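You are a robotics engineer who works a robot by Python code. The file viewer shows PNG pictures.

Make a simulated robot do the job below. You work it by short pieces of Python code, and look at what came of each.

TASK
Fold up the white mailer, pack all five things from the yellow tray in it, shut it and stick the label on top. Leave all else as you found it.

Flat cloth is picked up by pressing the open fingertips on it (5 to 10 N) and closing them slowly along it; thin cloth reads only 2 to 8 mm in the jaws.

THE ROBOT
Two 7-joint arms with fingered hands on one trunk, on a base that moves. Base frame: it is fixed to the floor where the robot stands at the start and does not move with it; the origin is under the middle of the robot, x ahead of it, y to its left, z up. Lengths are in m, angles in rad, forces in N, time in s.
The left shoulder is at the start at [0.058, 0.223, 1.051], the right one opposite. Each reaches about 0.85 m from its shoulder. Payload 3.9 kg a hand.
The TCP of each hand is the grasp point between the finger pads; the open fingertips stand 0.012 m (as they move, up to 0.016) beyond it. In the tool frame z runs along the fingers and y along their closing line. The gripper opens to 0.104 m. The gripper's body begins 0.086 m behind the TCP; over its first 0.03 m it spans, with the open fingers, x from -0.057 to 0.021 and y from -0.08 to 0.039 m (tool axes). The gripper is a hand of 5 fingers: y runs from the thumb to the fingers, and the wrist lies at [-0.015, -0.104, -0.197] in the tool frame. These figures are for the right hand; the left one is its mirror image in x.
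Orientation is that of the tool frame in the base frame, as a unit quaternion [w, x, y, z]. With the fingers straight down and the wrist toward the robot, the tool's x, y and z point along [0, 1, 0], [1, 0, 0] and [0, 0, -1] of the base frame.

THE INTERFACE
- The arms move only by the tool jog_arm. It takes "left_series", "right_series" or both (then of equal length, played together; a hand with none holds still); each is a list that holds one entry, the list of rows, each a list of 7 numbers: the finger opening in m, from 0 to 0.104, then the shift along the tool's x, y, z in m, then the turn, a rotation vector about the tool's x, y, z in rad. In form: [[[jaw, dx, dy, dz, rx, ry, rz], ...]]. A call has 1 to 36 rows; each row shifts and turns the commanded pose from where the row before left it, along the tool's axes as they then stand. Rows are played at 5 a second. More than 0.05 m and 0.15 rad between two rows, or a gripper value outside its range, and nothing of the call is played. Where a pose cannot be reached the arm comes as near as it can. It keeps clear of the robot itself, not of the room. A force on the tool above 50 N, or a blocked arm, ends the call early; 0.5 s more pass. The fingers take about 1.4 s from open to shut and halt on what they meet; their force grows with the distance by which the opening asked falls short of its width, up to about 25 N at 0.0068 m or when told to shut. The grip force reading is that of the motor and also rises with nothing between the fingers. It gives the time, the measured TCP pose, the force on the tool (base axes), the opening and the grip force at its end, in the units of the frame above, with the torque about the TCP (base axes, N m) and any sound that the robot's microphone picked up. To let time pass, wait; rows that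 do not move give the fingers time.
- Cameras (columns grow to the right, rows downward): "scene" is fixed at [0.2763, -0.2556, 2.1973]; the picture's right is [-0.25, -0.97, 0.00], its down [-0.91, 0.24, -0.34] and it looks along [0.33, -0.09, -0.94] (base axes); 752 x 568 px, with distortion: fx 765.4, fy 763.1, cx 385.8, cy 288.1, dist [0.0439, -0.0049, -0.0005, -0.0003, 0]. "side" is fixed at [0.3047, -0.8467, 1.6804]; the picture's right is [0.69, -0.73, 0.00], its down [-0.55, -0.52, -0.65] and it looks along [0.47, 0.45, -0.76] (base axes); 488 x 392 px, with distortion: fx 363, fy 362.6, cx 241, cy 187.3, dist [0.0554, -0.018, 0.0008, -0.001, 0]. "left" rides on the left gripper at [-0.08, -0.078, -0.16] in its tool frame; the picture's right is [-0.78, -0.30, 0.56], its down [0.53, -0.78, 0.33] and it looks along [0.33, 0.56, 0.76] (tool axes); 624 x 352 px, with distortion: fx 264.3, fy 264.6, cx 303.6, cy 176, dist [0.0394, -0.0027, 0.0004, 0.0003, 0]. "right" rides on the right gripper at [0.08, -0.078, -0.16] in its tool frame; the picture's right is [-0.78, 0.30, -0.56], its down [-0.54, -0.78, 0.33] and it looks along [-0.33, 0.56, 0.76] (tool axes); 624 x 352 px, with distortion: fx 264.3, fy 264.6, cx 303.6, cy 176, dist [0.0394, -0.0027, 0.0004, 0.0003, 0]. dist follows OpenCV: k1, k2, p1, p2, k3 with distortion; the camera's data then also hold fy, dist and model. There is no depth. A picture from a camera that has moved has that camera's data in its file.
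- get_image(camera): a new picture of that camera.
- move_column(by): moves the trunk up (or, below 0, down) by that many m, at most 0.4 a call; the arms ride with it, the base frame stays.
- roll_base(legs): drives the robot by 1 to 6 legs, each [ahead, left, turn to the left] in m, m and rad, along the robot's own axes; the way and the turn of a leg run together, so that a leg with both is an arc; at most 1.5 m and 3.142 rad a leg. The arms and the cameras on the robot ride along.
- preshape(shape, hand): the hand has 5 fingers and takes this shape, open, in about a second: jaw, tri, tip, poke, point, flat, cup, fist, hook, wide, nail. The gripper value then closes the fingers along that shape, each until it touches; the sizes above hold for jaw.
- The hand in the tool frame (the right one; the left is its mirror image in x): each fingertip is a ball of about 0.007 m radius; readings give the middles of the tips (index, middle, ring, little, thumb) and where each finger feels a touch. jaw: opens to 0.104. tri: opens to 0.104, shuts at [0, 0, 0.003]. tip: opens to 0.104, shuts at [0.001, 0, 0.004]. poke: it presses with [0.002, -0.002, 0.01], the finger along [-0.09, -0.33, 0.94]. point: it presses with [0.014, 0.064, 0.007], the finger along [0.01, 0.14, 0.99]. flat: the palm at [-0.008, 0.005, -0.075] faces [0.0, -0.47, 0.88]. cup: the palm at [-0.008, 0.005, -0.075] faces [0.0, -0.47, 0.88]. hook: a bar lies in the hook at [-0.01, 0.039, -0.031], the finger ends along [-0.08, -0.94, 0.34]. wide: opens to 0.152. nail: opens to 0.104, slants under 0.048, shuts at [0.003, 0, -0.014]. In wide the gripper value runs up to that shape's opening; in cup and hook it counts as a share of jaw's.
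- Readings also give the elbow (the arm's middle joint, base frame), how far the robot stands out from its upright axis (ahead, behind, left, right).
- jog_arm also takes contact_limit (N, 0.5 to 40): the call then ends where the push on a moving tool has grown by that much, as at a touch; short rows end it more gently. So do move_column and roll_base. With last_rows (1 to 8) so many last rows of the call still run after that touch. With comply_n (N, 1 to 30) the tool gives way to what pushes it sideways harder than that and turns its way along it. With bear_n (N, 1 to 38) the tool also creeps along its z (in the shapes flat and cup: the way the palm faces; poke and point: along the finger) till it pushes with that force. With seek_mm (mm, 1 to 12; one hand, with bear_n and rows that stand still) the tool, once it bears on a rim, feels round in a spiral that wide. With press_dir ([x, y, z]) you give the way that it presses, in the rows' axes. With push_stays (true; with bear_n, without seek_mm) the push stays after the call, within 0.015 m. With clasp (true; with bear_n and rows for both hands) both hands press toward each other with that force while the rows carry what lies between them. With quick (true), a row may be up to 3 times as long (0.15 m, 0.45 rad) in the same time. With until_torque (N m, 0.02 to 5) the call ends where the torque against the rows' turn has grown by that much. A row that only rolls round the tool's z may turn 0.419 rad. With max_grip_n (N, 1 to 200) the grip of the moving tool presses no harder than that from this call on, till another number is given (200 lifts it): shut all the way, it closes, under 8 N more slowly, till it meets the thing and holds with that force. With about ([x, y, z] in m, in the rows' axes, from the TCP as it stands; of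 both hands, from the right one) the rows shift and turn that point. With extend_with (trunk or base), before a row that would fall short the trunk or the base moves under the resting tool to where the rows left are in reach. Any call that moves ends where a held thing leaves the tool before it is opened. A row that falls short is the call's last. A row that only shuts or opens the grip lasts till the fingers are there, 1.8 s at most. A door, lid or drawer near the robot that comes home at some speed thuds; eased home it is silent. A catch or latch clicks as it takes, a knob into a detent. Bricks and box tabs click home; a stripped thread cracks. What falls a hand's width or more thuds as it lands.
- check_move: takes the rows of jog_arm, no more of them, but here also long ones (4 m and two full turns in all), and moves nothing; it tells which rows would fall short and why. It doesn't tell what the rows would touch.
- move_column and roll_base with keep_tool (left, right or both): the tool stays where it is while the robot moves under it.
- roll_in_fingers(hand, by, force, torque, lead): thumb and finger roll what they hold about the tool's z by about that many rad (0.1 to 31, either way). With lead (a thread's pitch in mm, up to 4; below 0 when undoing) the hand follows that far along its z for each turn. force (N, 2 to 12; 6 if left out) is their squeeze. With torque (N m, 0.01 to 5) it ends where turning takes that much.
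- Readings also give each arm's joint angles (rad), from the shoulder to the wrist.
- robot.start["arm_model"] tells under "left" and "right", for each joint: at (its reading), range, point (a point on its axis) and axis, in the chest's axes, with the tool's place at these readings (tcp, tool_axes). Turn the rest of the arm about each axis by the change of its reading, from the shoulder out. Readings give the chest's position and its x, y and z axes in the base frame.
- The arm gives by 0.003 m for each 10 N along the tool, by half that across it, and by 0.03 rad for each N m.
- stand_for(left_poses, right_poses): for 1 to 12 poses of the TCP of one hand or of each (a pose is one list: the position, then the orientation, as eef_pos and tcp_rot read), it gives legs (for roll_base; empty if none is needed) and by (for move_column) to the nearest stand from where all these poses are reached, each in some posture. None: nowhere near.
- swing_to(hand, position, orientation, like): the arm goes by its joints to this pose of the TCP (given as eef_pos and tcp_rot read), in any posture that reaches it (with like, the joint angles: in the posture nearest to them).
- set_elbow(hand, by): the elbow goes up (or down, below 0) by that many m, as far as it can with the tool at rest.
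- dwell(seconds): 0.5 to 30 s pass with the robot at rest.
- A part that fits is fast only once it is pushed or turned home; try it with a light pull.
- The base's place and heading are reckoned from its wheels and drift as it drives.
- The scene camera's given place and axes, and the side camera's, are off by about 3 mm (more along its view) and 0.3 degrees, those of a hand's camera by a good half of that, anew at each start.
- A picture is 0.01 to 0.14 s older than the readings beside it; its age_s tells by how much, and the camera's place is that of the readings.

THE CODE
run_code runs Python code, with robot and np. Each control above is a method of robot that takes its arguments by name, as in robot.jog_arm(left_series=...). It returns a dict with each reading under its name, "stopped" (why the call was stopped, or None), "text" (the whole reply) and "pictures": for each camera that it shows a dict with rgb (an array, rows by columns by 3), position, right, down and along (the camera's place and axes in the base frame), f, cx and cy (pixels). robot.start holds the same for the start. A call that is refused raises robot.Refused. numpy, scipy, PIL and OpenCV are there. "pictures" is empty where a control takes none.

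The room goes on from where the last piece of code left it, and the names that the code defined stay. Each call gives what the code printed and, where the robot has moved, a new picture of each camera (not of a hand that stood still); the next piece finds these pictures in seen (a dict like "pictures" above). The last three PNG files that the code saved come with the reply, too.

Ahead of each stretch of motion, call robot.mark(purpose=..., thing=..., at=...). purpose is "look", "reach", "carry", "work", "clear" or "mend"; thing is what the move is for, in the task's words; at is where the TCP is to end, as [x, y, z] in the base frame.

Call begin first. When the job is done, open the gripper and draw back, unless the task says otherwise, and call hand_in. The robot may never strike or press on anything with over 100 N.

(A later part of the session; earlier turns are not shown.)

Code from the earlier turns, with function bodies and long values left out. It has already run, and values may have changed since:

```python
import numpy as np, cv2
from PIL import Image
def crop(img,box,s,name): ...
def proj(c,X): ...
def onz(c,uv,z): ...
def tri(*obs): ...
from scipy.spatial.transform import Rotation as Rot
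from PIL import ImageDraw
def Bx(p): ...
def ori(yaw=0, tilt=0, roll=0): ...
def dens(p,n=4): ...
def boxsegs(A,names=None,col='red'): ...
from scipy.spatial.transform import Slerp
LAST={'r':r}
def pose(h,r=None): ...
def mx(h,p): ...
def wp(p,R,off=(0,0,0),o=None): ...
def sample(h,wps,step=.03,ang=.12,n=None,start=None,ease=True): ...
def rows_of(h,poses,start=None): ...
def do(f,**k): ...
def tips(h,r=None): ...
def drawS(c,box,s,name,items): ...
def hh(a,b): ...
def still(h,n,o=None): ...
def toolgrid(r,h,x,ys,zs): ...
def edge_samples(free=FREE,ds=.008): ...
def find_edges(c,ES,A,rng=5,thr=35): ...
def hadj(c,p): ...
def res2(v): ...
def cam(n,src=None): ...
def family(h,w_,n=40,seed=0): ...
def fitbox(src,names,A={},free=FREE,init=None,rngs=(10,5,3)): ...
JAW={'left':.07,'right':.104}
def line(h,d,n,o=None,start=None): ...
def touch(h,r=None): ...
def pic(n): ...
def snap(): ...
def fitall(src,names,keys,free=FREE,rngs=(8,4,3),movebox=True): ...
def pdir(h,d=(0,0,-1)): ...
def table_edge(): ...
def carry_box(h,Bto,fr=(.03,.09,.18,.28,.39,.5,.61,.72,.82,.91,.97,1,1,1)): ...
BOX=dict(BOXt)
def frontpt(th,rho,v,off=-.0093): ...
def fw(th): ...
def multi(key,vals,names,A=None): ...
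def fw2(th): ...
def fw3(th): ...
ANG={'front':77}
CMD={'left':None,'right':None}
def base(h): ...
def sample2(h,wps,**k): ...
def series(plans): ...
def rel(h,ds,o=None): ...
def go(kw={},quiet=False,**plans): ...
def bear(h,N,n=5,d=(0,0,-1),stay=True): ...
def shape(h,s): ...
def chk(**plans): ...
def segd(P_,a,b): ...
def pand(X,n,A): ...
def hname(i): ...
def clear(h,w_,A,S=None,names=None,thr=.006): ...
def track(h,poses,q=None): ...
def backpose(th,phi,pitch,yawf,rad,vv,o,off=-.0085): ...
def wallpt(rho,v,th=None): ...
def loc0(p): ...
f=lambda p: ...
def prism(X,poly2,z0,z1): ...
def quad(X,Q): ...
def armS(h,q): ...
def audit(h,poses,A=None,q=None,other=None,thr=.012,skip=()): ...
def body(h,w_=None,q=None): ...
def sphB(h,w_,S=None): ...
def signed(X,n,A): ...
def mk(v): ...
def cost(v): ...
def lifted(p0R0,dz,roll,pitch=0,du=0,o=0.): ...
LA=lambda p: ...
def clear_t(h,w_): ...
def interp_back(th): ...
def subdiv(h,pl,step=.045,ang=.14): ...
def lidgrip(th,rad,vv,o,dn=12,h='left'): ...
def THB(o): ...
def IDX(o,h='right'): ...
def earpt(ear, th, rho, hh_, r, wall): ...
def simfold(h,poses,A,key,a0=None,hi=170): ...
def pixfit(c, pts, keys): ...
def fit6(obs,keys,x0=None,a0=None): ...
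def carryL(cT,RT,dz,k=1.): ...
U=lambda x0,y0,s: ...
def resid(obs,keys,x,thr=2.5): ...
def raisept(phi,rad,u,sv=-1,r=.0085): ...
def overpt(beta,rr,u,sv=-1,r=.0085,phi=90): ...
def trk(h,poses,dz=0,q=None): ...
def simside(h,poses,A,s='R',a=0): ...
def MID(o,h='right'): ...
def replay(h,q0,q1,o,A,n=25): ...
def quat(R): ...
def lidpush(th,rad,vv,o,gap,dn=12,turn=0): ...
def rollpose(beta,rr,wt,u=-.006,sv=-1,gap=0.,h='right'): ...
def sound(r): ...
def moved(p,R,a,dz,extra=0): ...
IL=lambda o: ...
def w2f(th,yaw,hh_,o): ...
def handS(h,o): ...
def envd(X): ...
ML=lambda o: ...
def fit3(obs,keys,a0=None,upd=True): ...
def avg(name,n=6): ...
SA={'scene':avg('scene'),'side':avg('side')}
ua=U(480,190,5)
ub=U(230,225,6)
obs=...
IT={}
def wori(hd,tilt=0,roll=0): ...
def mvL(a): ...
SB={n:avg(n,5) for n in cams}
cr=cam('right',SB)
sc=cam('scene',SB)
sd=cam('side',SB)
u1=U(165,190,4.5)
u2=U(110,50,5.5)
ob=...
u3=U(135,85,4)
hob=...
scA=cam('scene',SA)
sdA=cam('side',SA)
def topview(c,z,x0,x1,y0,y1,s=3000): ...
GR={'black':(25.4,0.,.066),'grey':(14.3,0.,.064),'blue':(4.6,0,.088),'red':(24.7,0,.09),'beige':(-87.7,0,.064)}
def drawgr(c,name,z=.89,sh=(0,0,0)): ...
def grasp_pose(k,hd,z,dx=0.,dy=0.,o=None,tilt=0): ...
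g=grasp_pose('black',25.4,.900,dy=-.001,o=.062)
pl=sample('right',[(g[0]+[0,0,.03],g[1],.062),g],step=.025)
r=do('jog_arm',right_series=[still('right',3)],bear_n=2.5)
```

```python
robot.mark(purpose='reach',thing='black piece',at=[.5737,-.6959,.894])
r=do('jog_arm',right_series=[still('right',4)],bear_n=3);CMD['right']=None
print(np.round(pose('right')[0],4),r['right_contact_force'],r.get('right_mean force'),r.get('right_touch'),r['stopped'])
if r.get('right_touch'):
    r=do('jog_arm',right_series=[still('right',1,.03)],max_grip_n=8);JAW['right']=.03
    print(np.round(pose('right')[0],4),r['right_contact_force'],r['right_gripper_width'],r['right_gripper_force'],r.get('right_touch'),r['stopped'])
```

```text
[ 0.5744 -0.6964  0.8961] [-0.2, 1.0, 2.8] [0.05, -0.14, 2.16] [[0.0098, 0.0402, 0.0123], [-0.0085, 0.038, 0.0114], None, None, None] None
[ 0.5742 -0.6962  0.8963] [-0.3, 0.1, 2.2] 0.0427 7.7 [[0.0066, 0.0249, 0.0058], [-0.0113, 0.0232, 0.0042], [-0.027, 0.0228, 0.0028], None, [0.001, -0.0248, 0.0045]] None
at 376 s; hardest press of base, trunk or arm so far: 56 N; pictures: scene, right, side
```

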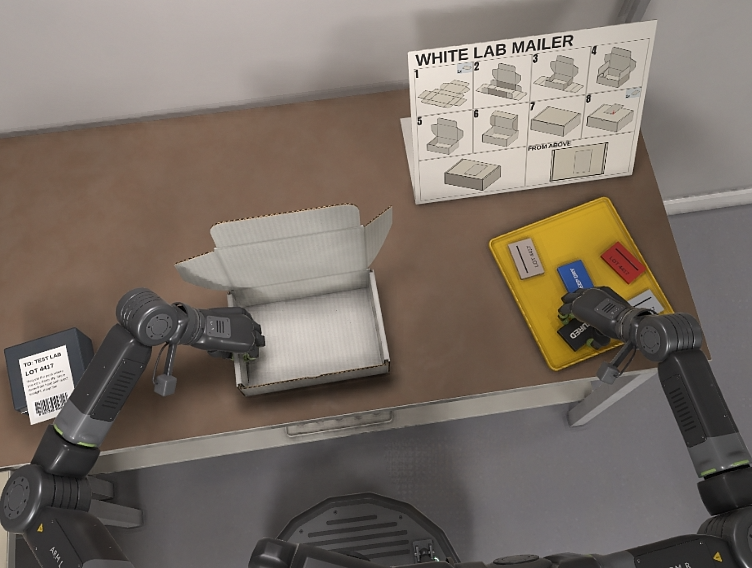

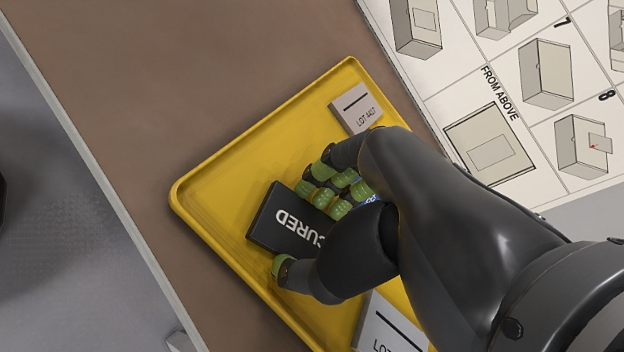

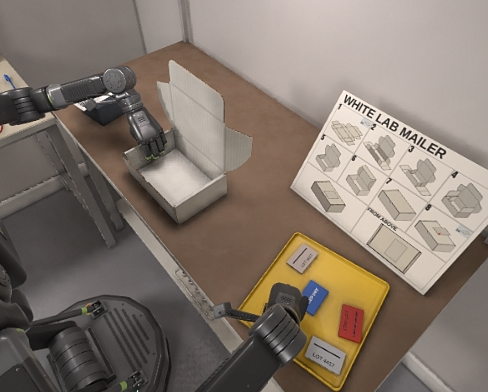

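```python
def carry_plan(u,v,h0,hd=0.):
    p,R=pose('right');tg=wp([u,v+.003,.003+h0+.0125],ori(hd))
    Rm=Slerp([0,1],Rot.from_matrix([R,tg[1]]))
    top=1.0
    a=np.r_[p[:2],top];b=np.r_[tg[0][:2],top];d=(b-a)/np.linalg.norm(b-a)
    ws=[(p+[0,0,.012],R,None),(p+[0,0,.05]+d*.012,Rm(.05).as_matrix(),None),(a+d*.10,Rm(.25).as_matrix(),None),(b-d*.12+[0,0,.004],Rm(.85).as_matrix(),None),(b-d*.035-[0,0,.02],tg[1],None),(tg[0]+[0,0,.045],tg[1],None),tg]
    pl=sample('right',ws,step=.042,ang=.13)
    # slow first and last bits
    pl=[(p+[0,0,.005],R,JAW['right'])]+pl[:-1]+[(tg[0]+[0,0,.004],tg[1],JAW['right']),(tg[0],tg[1],JAW['right'])]
    return pl
LB=body('left')
pl=carry_plan(0.,.03,0)
print(len(pl));print(np.round([Bx(x[0]) for x in pl],3))
audit('right',pl,ANG,other=LB,thr=.025,skip=('tray','table','base'))
chk(right=pl)
```

```text
21
[[-0.063 -0.47   0.021]
 [-0.063 -0.469  0.031]
 [-0.062 -0.461  0.06 ]
 [-0.059 -0.441  0.086]
 [-0.055 -0.409  0.109]
 [-0.051 -0.373  0.12 ]
 [-0.047 -0.34   0.121]
 [-0.042 -0.305  0.122]
 [-0.038 -0.27   0.123]
 [-0.033 -0.233  0.123]
 [-0.029 -0.196  0.124]
 [-0.024 -0.159  0.124]
 [-0.019 -0.123  0.124]
 [-0.015 -0.087  0.124]
 [-0.011 -0.051  0.119]
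 [-0.006 -0.016  0.107]
 [-0.002  0.014  0.089]
 [-0.     0.033  0.059]
 [-0.     0.033  0.031]
 [-0.     0.033  0.019]
 [-0.     0.033  0.015]]
right ik err 0.000 margin 0.37 elbow z 0.21..0.27 {}
every row is in reach
at 376 s; hardest press of base, trunk or arm so far: 56 N; pictures: scene, side
```

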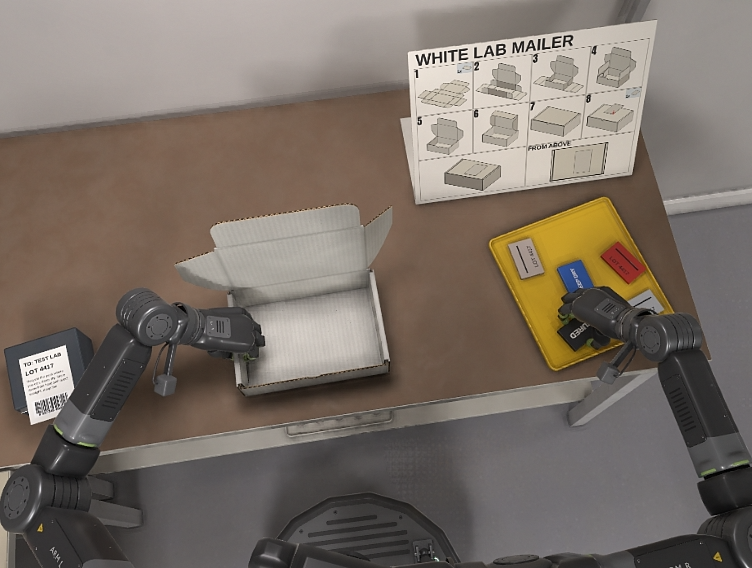

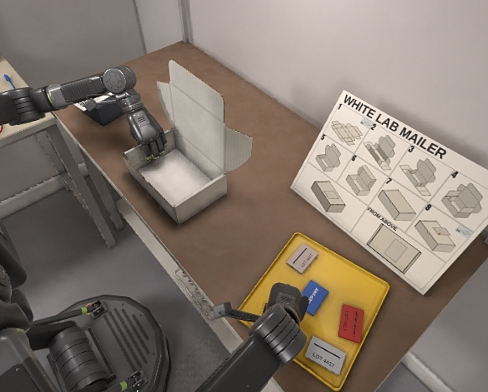

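```python
robot.mark(purpose='carry',thing='black piece',at=list(map(float,pl[-1][0])))
r=go({},right=pl);print(touch('right'))
```

```text
right miss mm [-0.2  1.3 -0.1] deg 0.5
t 380.7 stopped: None
left box [-0.0136  0.1296  0.0298] F [ 0.5 -1.2  0.1] w 0.0097 g 20.0 q [ 0.9   0.66 -0.79  1.65  1.51 -1.47 -0.85]
right box [-0.0002  0.0343  0.0154] F [0.3 0.5 4.9] w 0.0432 g 8.0 q [ 1.06  0.17 -1.28  1.72  0.43 -1.64  1.26]
  | left_touch: [[-0.0066, 0.0087, 0.0039], [0.0104, 0.0077, 0.0054], [0.027, 0.0071, -0.001], -, [-0.0007, -0.0017, 0.0009]]
  | right_touch: [[0.0072, 0.0263, 0.0066], [-0.0115, 0.0241, 0.0039], [-0.027, 0.023, 0.0041], -, [0.0001, -0.0256, 0.0035]]
  | right joints allow a turn about the tool's z of: [1.396, -2.967]
  | hardest press of base, trunk or arm so far: 56 N
  | stops so far: 1
[(0, array([0.026 , 0.0417, 0.0088])), (1, array([0.024 , 0.023 , 0.0115])), (2, array([0.023 , 0.0075, 0.0113])), (4, array([-0.0258,  0.0342,  0.0119]))]
at 381 s; hardest press of base, trunk or arm so far: 56 N; pictures: scene, right, side
```

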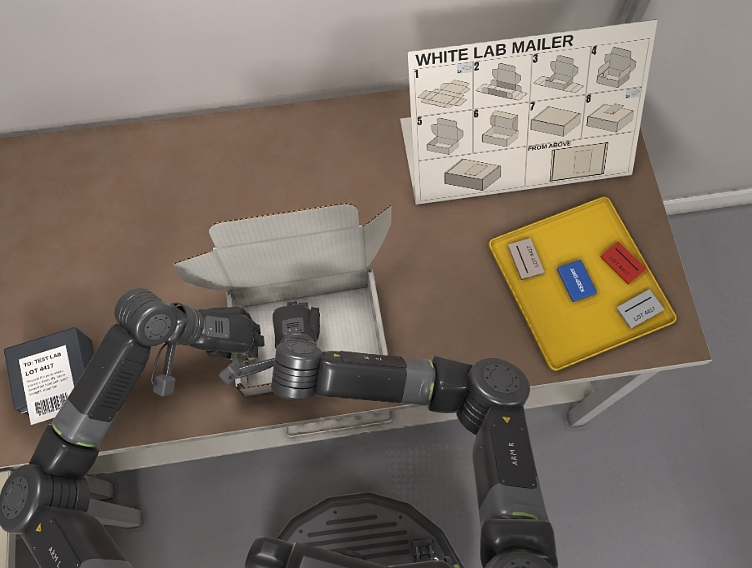

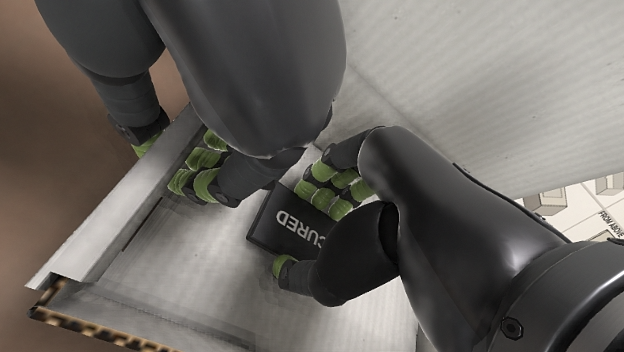

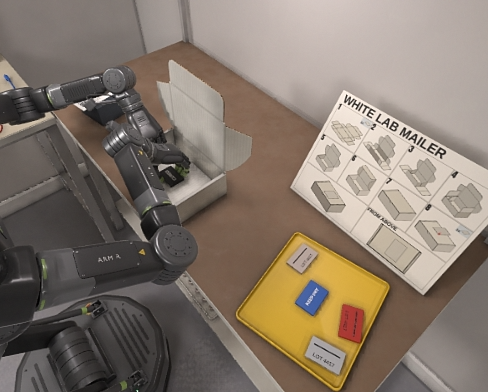

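```python
def fetch_plan(g,o_rel):
    p,R=pose('right');Rm=Slerp([0,1],Rot.from_matrix([R,g[1]]));top=1.0
    a=np.r_[p[:2],top];b=np.r_[g[0][:2],top];d=(b-a)/np.linalg.norm(b-a)
    p1=p+[0,0,.006]
    ws=[(p+[0,0,.04],R,o_rel),(a+d*.012-[0,0,.02],R,o_rel),(a+d*.06+[0,0,.002],Rm(.1).as_matrix(),o_rel),(a+d*.2+[0,0,.002],Rm(.45).as_matrix(),g[2]),(b-d*.08-[0,0,.012],Rm(.92).as_matrix(),g[2]),(b-d*.012-[0,0,.05],g[1],g[2]),(np.r_[g[0][:2],max(.925,g[0][2]+.004)],g[1],g[2]),(g[0]+[0,0,.003],g[1],g[2])]
    pl=sample('right',ws,step=.045,ang=.135,start=(p1,R,o_rel))
    return [(p,R,o_rel),(p1,R,o_rel)]+pl+[g]
def grab(k,wd):
    r=do('jog_arm',right_series=[still('right',4)],bear_n=2.5);CMD['right']=None
    print('down',np.round(pose('right')[0],4),r['right_contact_force'],r.get('right_touch'),r['stopped'])
    if pose('right')[0][2]<.8978:
        r=do('jog_arm',right_series=[still('right',1,wd-.017)],max_grip_n=8);JAW['right']=wd-.017
        print('grip',np.round(pose('right')[0],4),r['right_contact_force'],r['right_gripper_width'],r['right_gripper_force'],r.get('right_touch'),r['stopped'])
g=grasp_pose('blue',4.6,.8975,dx=.001,o=.085)
pl=fetch_plan(g,.06);print(len(pl))
audit('right',pl,ANG,other=LB,thr=.02,skip=('tray','table','base'))
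if chk(right=pl):
    robot.mark(purpose='reach',thing='blue KEEP DRY piece',at=list(map(float,g[0])))
    CMD['right']=None
    r=go({},quiet=True,right=pl);print(r['right_contact_force'],r.get('right_touch'))
    if not r['stopped'] and abs(r['right_contact_force'][2])<4: grab('blue',.069)
```

```text
21
right ik err 0.000 margin 0.33 elbow z 0.16..0.28 {'back': '19mm row0 m3', 'lid': '15mm row7 m3', 'dustR': '18mm row7 m3'}
every row is in reach
right miss mm [-3.3 -3.   1.4] deg 0.4
[0.4, -0.1, -0.6] None
down [ 0.6599 -0.7223  0.8959] [-0.3, 0.2, 0.8] [None, [-0.0074, 0.0504, 0.0126], None, None, None] None
grip [ 0.6603 -0.722   0.8961] [-0.5, -0.1, 2.4] 0.0664 8.0 [[0.0064, 0.0353, 0.004], [-0.0092, 0.037, 0.0071], [-0.0257, 0.0347, 0.0029], None, [0.0, -0.0343, 0.0034]] None
at 388 s; hardest press of base, trunk or arm so far: 56 N; pictures: scene, right, side
```

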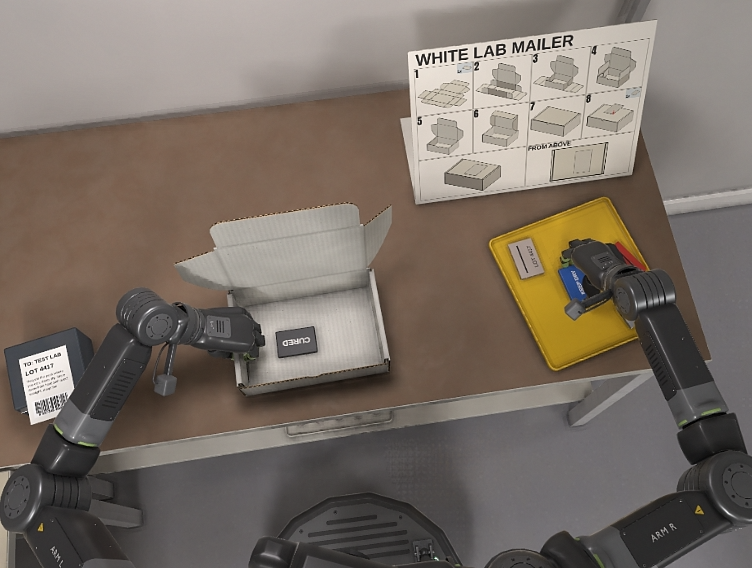

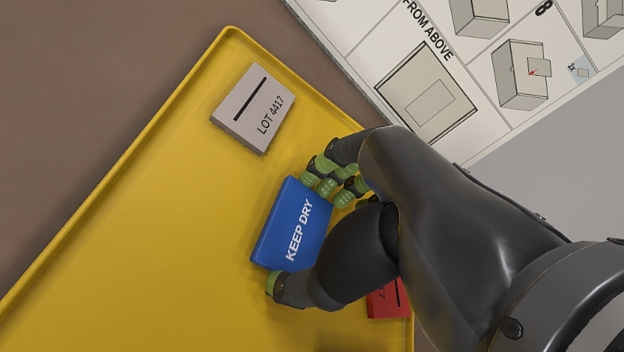

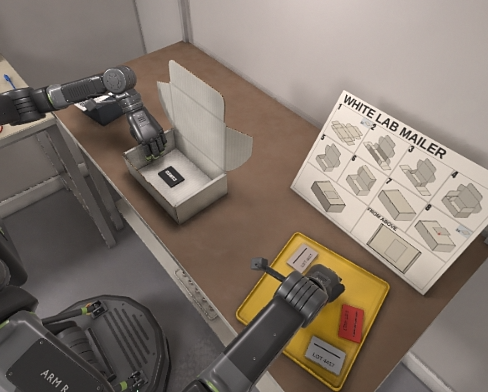

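```python
pl=carry_plan(-.003,-.036,0.0003)
audit('right',pl,ANG,other=LB,thr=.02,skip=('tray','table','base'))
if chk(right=pl):
    robot.mark(purpose='carry',thing='blue KEEP DRY piece',at=list(map(float,pl[-1][0])))
    r=go({},quiet=True,right=pl);print(Bx(pose('right')[0]),r['right_contact_force'],r['right_gripper_width'],touch('right'))
    if not r['stopped'] and r['right_gripper_width']>.06:
        g=grasp_pose('grey',14.3,.918,dx=.004,dy=.002,o=.058)
        pl=fetch_plan(g,.08);print(len(pl))
        # bow the way back a little toward the robot, clear of the lid
        audit('right',pl,ANG,other=LB,thr=.02,skip=('tray','table','base'))
        if chk(right=pl):
            robot.mark(purpose='reach',thing='grey LOT 4417 piece',at=list(map(float,g[0])))
            r=go({},right=pl);CMD['right']=None
```

```text
right ik err 0.000 margin 0.43 elbow z 0.20..0.26 {}
every row is in reach
right miss mm [ 0.9 -2.   0.2] deg 0.3
[-0.0021 -0.035   0.016 ] [0.8, -0.2, 1.4] 0.0663 [(0, array([ 0.0332, -0.0293,  0.0122])), (1, array([ 0.0324, -0.0462,  0.0121])), (2, array([ 0.0332, -0.0609,  0.0121])), (4, array([-0.0371, -0.0347,  0.0129]))]
21
right ik err 0.000 margin 0.38 elbow z 0.17..0.30 {'back': '16mm row0 m3', 'lid': '19mm row2 m3'}
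every row is in reach
right miss mm [-1.6 -2.3 -3.8] deg 0.4
t 399.6 stopped: None
left box [-0.0139  0.1271  0.031 ] F [ 0.3  0.  -0.9] w 0.007 g 20.1 q [ 0.9   0.66 -0.78  1.65  1.51 -1.48 -0.84]
right box [-0.0423 -0.5839  0.0343] F [ 0.9 -0.1 -0.2] w 0.0579 g 0.1 q [ 0.81  1.42 -0.89  1.27  1.91 -0.92 -0.72]
  | left_touch: [[-0.0068, 0.0073, 0.0037], [0.0107, 0.0071, 0.0034], [0.0267, 0.0061, -0.0016], -, [-0.0007, -0.0019, 0.0016]]
  | right joints allow a turn about the tool's z of: [3.316, -1.047]
  | hardest press of base, trunk or arm so far: 56 N
  | stops so far: 1
at 400 s; hardest press of base, trunk or arm so far: 56 N; pictures: scene, right, side
```

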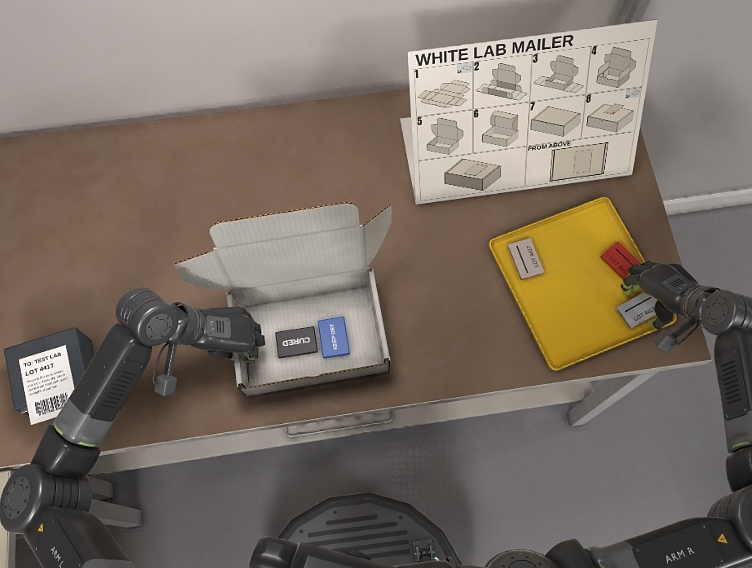

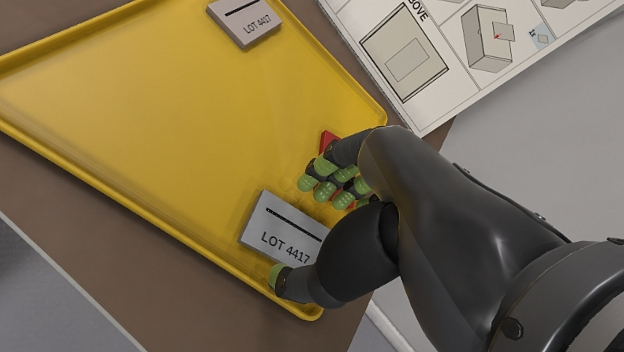

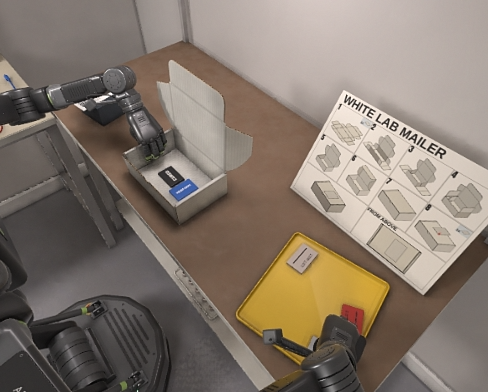

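```python
SC={'right':avg('right',4)};cr=cam('right',SC)
def drawtips(c,k,gp,name,z=.890,half=.07):
    cx,cy=IT[k]['c'][:2];im,f=topview(c,z,cx-half,cx+half,cy-half,cy+half,s=6500);d=ImageDraw.Draw(im)
    p,R,o=gp
    for x,y in((.006,o/2+.007),(-.011,o/2+.007),(-.028,o/2+.007),(0,-o/2-.007)):
        a,b=f(p+R@[x,y,0]);d.ellipse((a-46,b-46,a+46,b+46),outline='cyan')
    d.polygon([f(q) for q in IT[k]['Q']],outline='lime');im.save(name)
g=grasp_pose('grey',14.3,.8975,dx=.004,dy=.002,o=.058)
drawtips(cr,'grey',g,'a.png');drawtips(cr,'grey',g,'b.png',z=.884)
crop(cr['rgb'],(200,150,360,335),5,'c.png')
```

```text
at 400 s; hardest press of base, trunk or arm so far: 56 N; pictures: a.png, b.png, c.png
```

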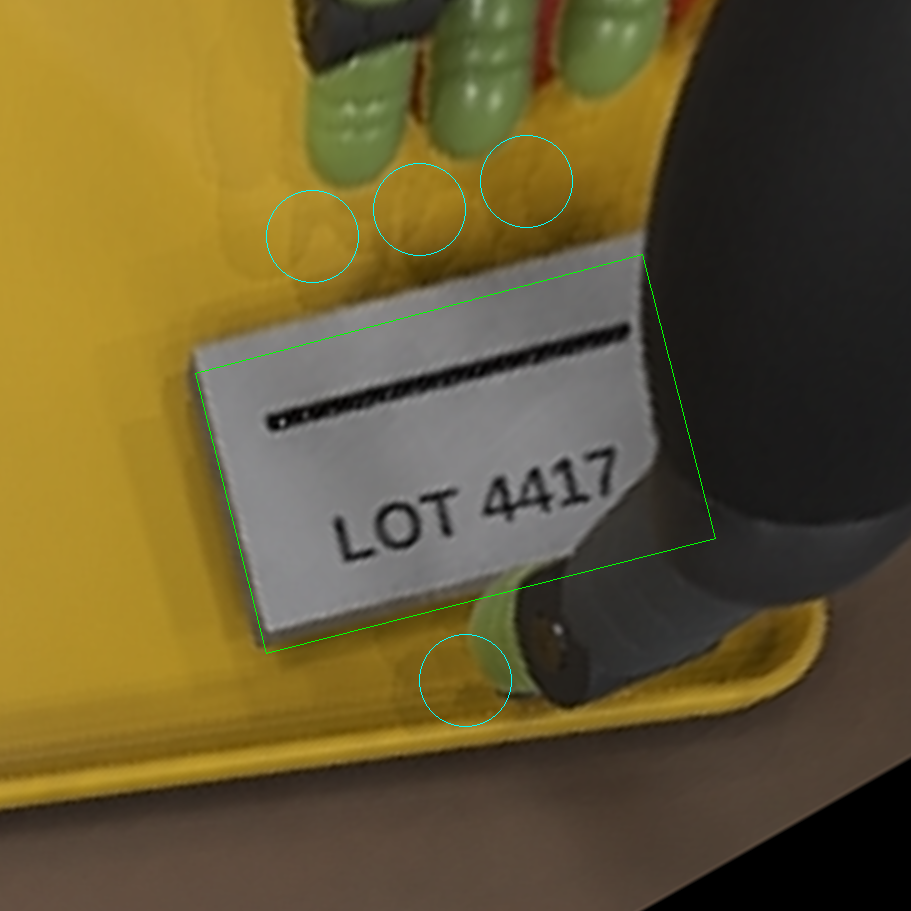

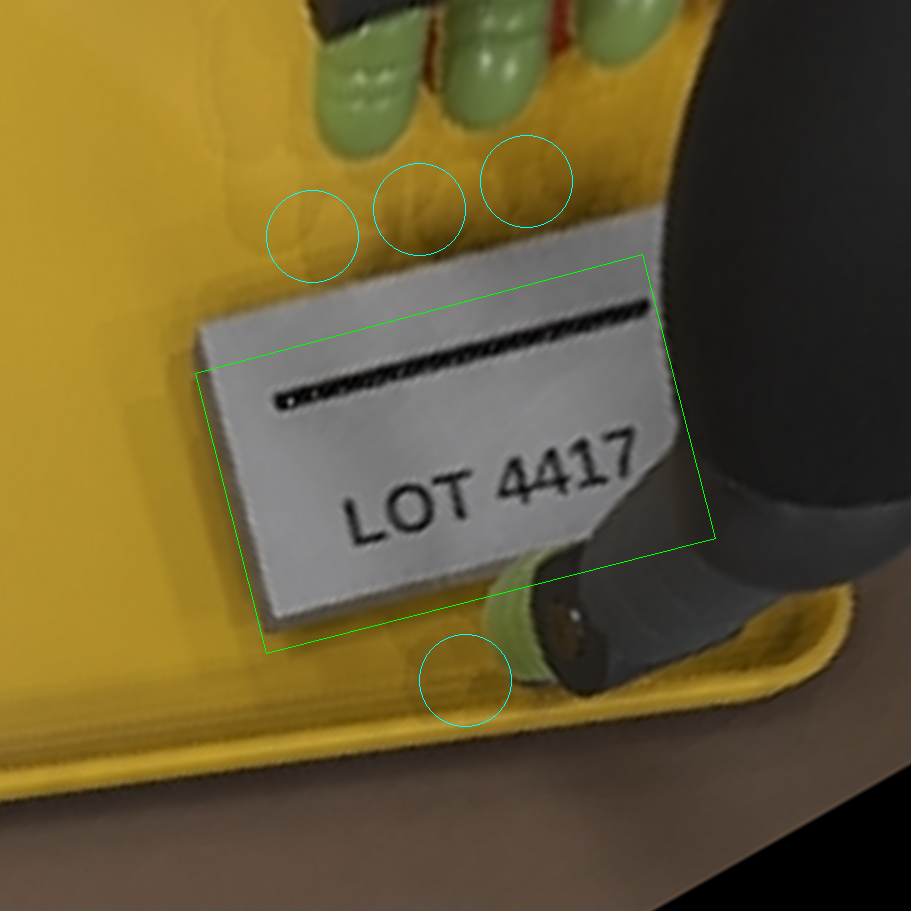

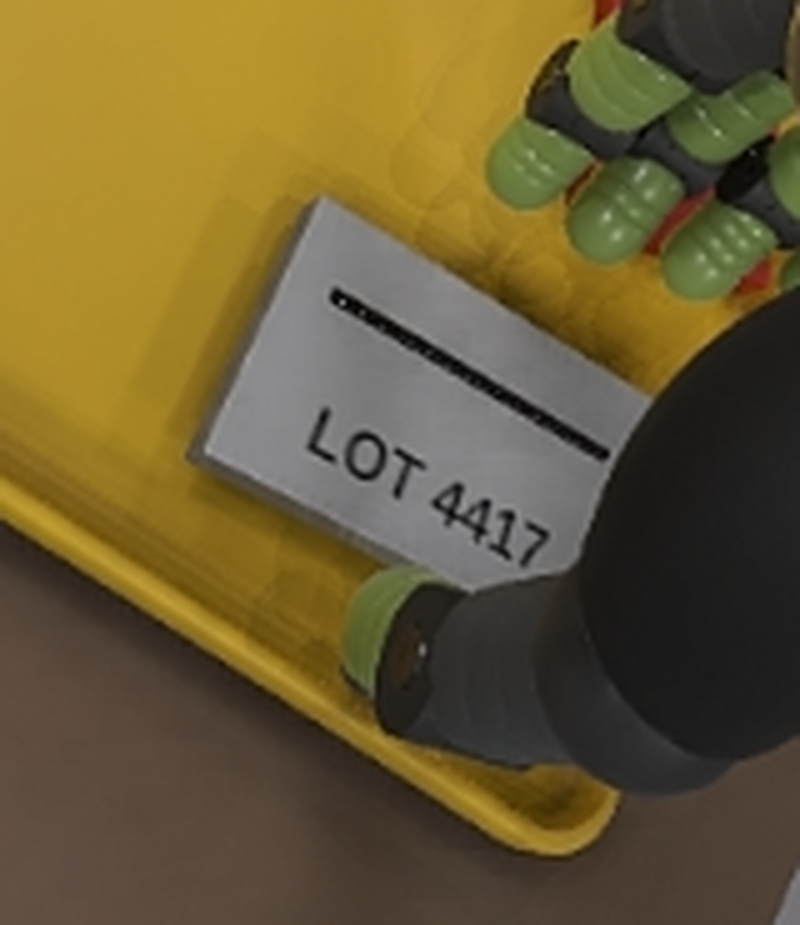

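```python
g=grasp_pose('grey',14.3,.8975,dx=.003,dy=.0048,o=.058)
p,R=pose('right')
pl=[(g[0]+[0,0,.011],g[1],.058),(g[0]+[0,0,.004],g[1],.058),g]
robot.mark(purpose='reach',thing='grey LOT 4417 piece',at=list(map(float,g[0])))
r=go({},quiet=True,right=pl);print(r['right_contact_force'],r.get('right_touch'))
if not r['stopped'] and abs(r['right_contact_force'][2])<4: grab('grey',.045)
```

```text
right miss mm [0.5 1.5 2.3] deg 0.2
[0.0, -1.1, -0.8] None
down [ 0.5888 -0.8086  0.8953] [0.0, 0.5, 1.1] [None, None, None, None, [0.0037, -0.0411, 0.012]] None
grip [ 0.5888 -0.8086  0.8955] [0.4, 0.5, 1.3] 0.0398 8.4 [[0.006, 0.0207, 0.0049], [-0.0106, 0.0208, 0.0041], [-0.0277, 0.0198, 0.0044], None, [0.0002, -0.0243, 0.0043]] None
at 402 s; hardest press of base, trunk or arm so far: 56 N; pictures: scene, right, side
```

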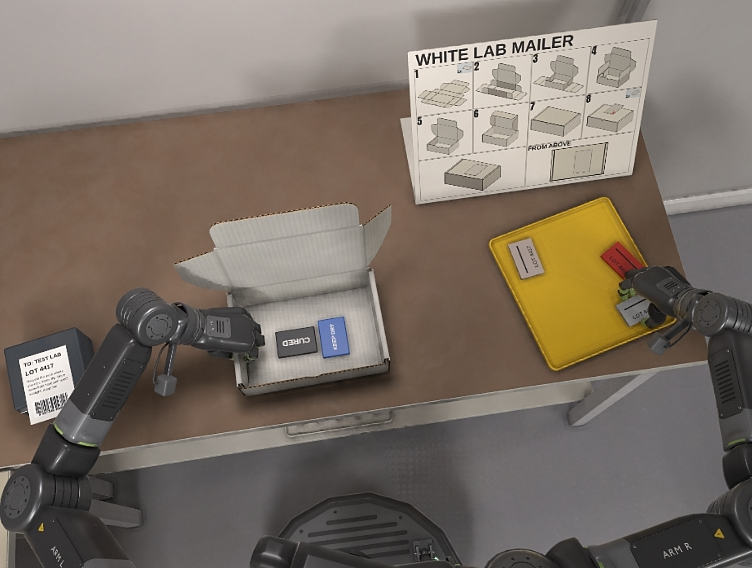

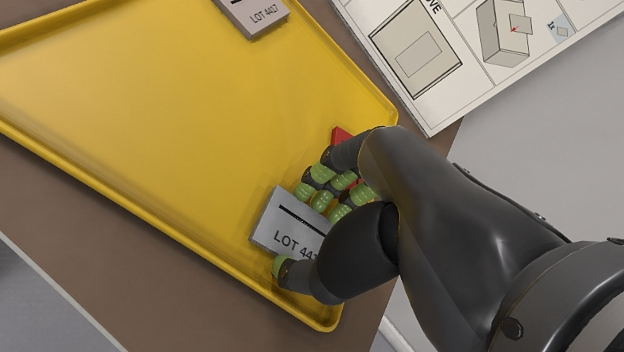

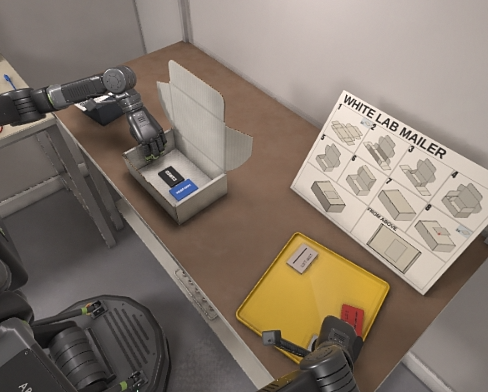

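```python
pl=carry_plan(0.001,.034,0.0075);pl.append(pl[-1])
audit('right',pl,ANG,other=LB,thr=.015,skip=('tray','table','base'))
plL=[(*pose('left'),0.)]*len(pl)
if chk(right=pl):
    robot.mark(purpose='carry',thing='grey LOT 4417 piece',at=list(map(float,pl[-1][0])))
    r=go({'max_grip_n':8},quiet=True,right=pl,left=plL);print(Bx(pose('right')[0]),r['right_contact_force'],r['right_gripper_width'],touch('right'),r['left_gripper_width'],r['left_gripper_force'])
    if not r['stopped'] and r['right_gripper_width']>.036:
        g=grasp_pose('red',24.7,.918,dx=.003,dy=.002,o=.087)
        pl=fetch_plan(g,.058);print(len(pl))
        audit('right',pl,ANG,other=LB,thr=.02,skip=('tray','table','base'))
        if chk(right=pl):
            robot.mark(purpose='reach',thing='red LOT 4417 piece',at=list(map(float,g[0])))
            r=go({},right=pl);CMD['right']=None
            SC={'right':avg('right',4)};cr=cam('right',SC);drawtips(cr,'red',g,'a.png',z=.8905)
```

```text
right ik err 0.000 margin 0.41 elbow z 0.21..0.29 {}
every row is in reach
right miss mm [ -37.5 -594.    53.7] deg 17.9
left miss mm [-0.6 -1.  -0.4] deg 0.1
t 404.0 stopped: stopped in row 6 (right hand): the held thing left the tool; the commanded pose is now the measured one
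left box [-0.0145  0.1262  0.0305] F [-0.2  1.3  0.7] w 0.0082 g 8.2 q [ 0.91  0.66 -0.78  1.65  1.51 -1.48 -0.84]
right box [-0.0365 -0.557   0.0767] F [-0.3  0.1  0.3] w 0.0251 g 7.8 q [ 0.99  1.47 -0.99  1.41  1.83 -0.96 -0.53]
  | left_touch: [[-0.0064, 0.0067, 0.0035], [0.0098, 0.0057, 0.0043], [0.0268, 0.0046, 0.0007], -, [0.0005, -0.0034, 0.0022]]
  | left joints allow a turn about the tool's z of: [2.443, -2.094]
  | right joints allow a turn about the tool's z of: [3.491, -1.396]
  | hardest press of base, trunk or arm so far: 56 N
  | stops so far: 1
  | stopped in row 6 (right hand): the held thing left the tool; the commanded pose is now the measured one
[-0.0365 -0.557   0.0767] [-0.3, 0.1, 0.3] 0.0251 None 0.0082 8.2
at 404 s; hardest press of base, trunk or arm so far: 56 N; pictures: scene, right, side
```

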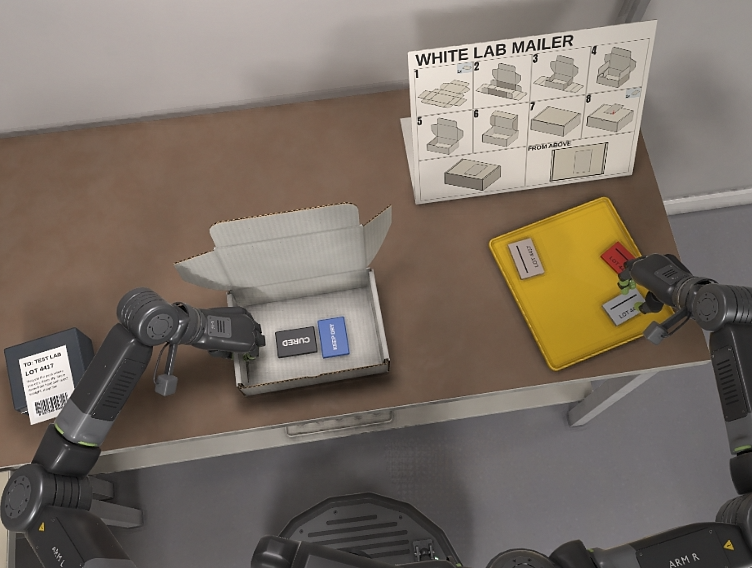

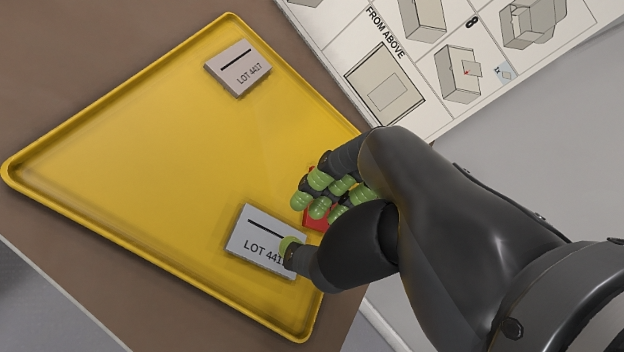

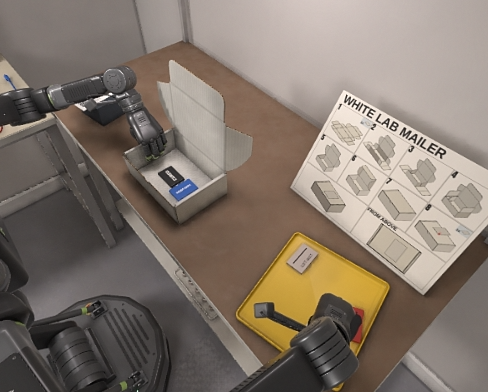

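```python
robot.mark(purpose='mend',thing='grey LOT 4417 piece',at=list(map(float,pose('right')[0])))
r=do('preshape',shape='tri',hand='right');JAW['right']=r['right_gripper_width'];CMD['right']=None
print(np.array(r['right_fingertips']),r['right_gripper_width'])
SC={n:avg(n,4) for n in('right','scene','side')};cr=cam('right',SC)
crop(cr['rgb'],(200,140,380,345),4.5,'a.png')
im,f=topview(cr,.8905,.49,.84,-.90,-.57);d=ImageDraw.Draw(im)
for k in IT: d.polygon([f(q) for q in IT[k]['Q']],outline='lime')
im.save('b.png')
im,f=topview(cam('scene',SC),.8905,.49,.84,-.90,-.57);d=ImageDraw.Draw(im)
for k in IT: d.polygon([f(q) for q in IT[k]['Q']],outline='lime')
im.save('c.png')
```

```text
[[ 0.0094  0.0572  0.0026]
 [-0.0093  0.0574  0.0058]
 [-0.0261 -0.0081 -0.0531]
 [-0.0368 -0.009  -0.0579]
 [-0.0008 -0.0581  0.0024]] 0.0959
at 406 s; hardest press of base, trunk or arm so far: 56 N; pictures: scene, right, side, a.png, b.png, c.png
```

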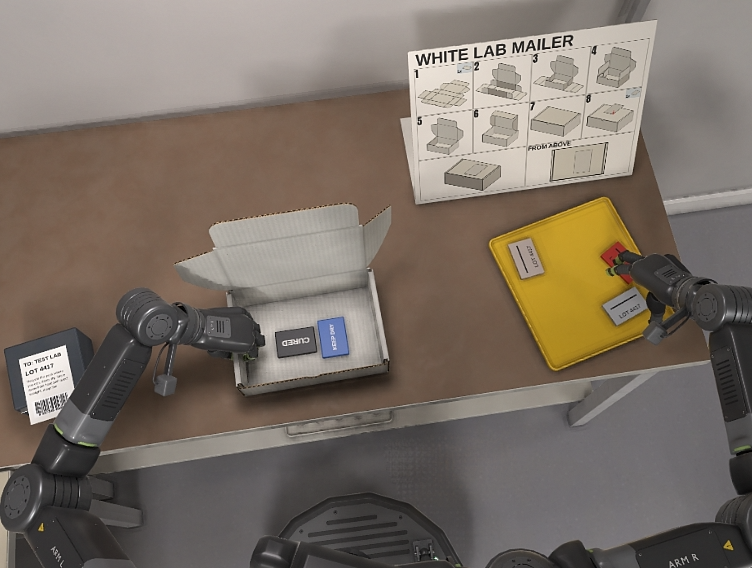

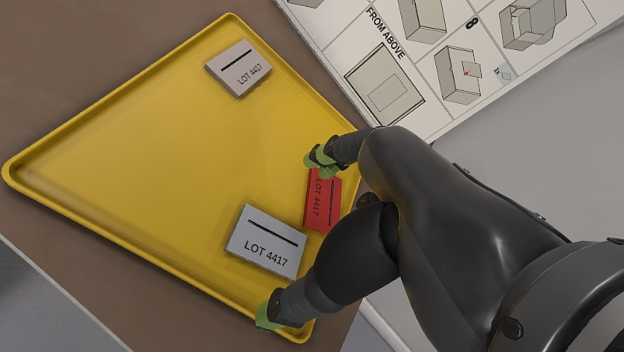

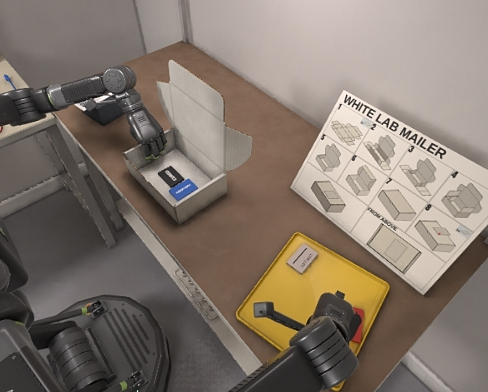

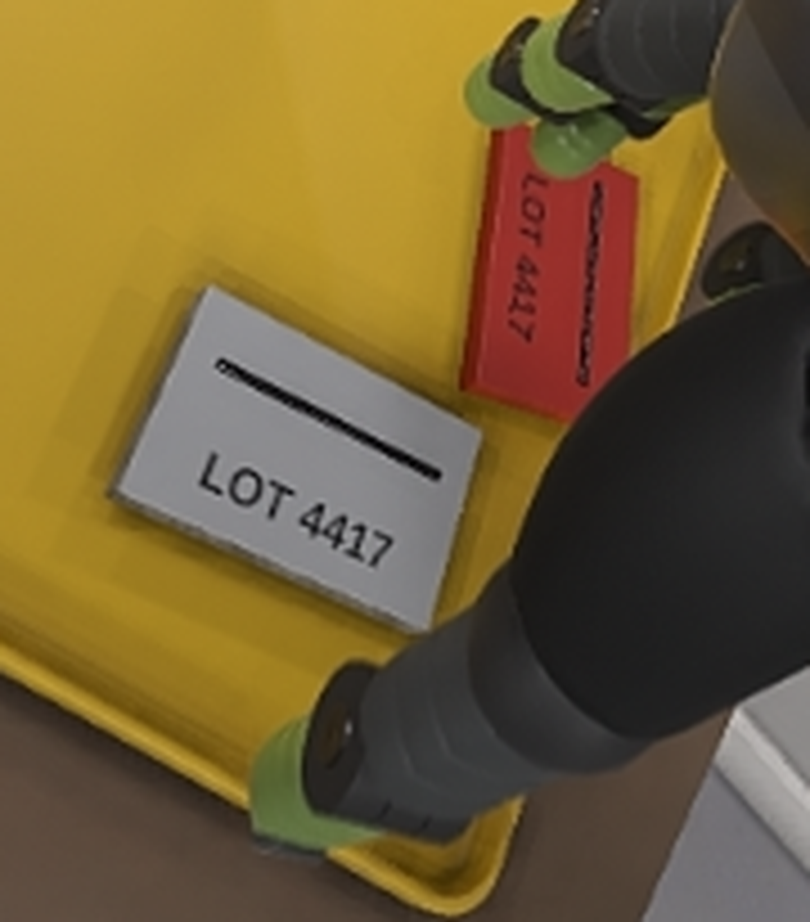

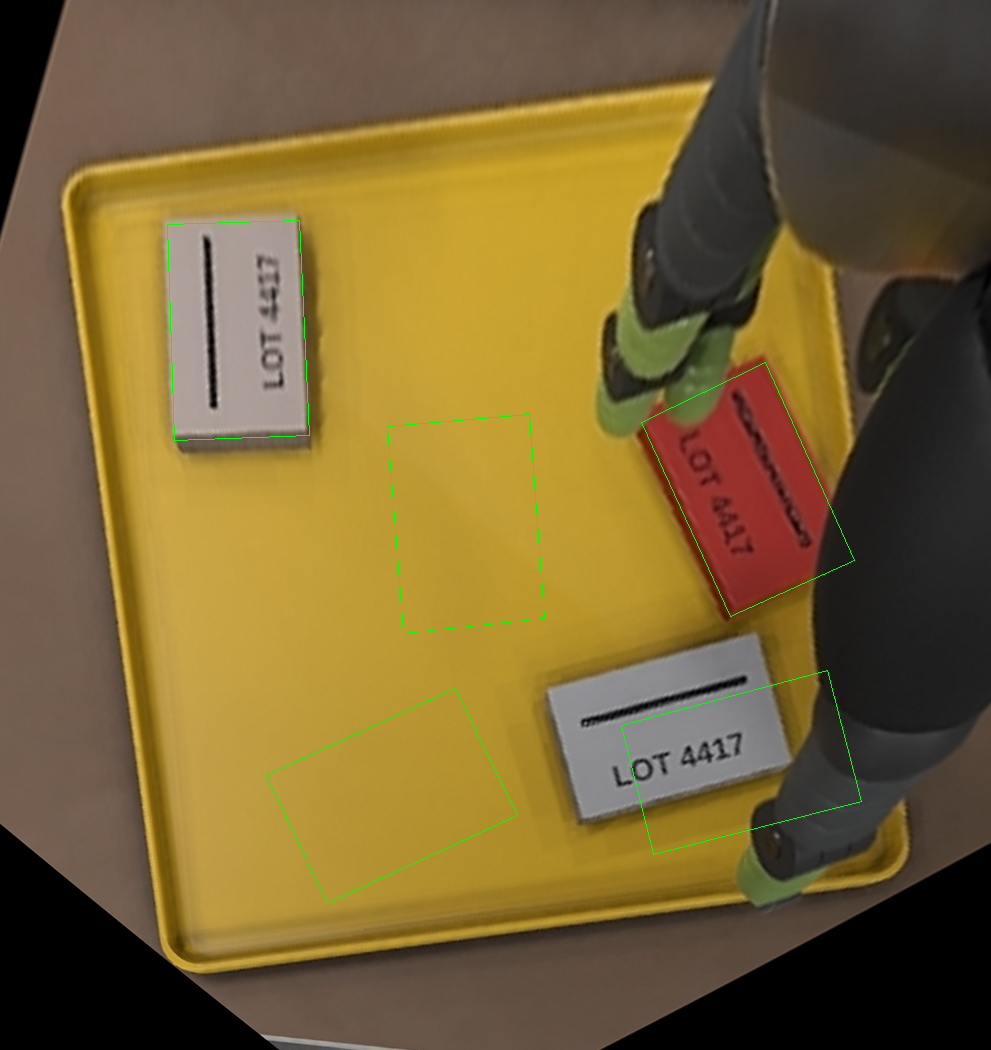

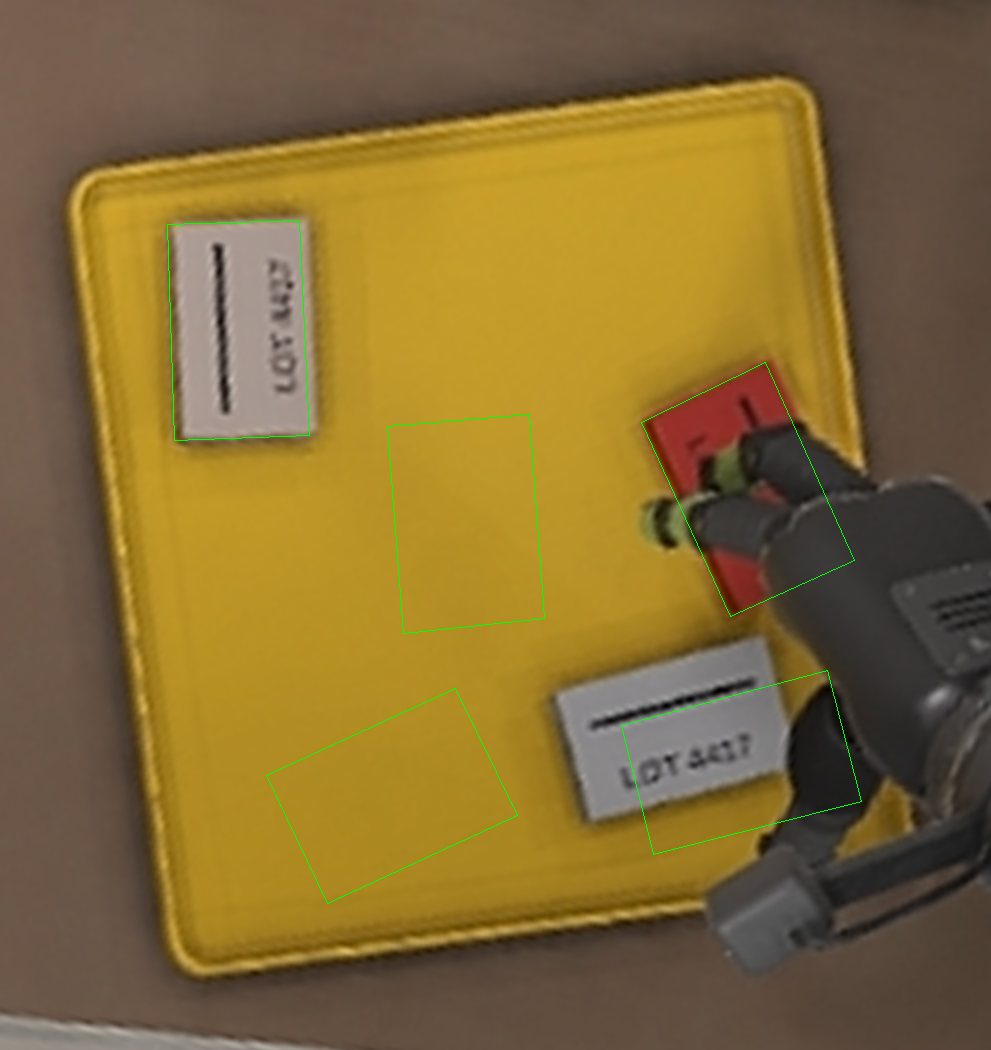

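```python
Q=np.array([[.84-b/3000,-.57-a/3000,.8905] for a,b in [(547,688),(757,633),(793,765),(583,820)]]);IT['grey']['Q']=Q;IT['grey']['c']=Q.mean(0)
g=grasp_pose('grey',14.7,.908,dx=-.003,o=.056)
pl=sample('right',[(g[0]+[0,0,.018],g[1],.06),g],step=.02)
robot.mark(purpose='mend',thing='grey LOT 4417 piece',at=list(map(float,g[0]-[0,0,.012])))
r=go({},quiet=True,right=pl+[g]);T=np.array(r['right_fingertips']);print(T,r['right_gripper_width'])
nrm=np.cross(T[0]-T[4],T[1]-T[4]);nrm/=np.linalg.norm(nrm)*np.sign(nrm[2]);print(np.degrees(nrm[:2]))
SC={'right':avg('right',3)};cr=cam('right',SC);drawtips(cr,'grey',g,'a.png',z=.8905)
```

```text
right miss mm [ 0.5  1.5 -0.8] deg 0.4
[[ 0.0091  0.0344  0.0035]
 [-0.0088  0.0331  0.003 ]
 [-0.0255 -0.0071 -0.0563]
 [-0.0362 -0.0081 -0.0617]
 [-0.0006 -0.0356  0.0036]] 0.0546
[-1.622   0.3066]
at 408 s; hardest press of base, trunk or arm so far: 56 N; pictures: scene, right, side, a.png
```

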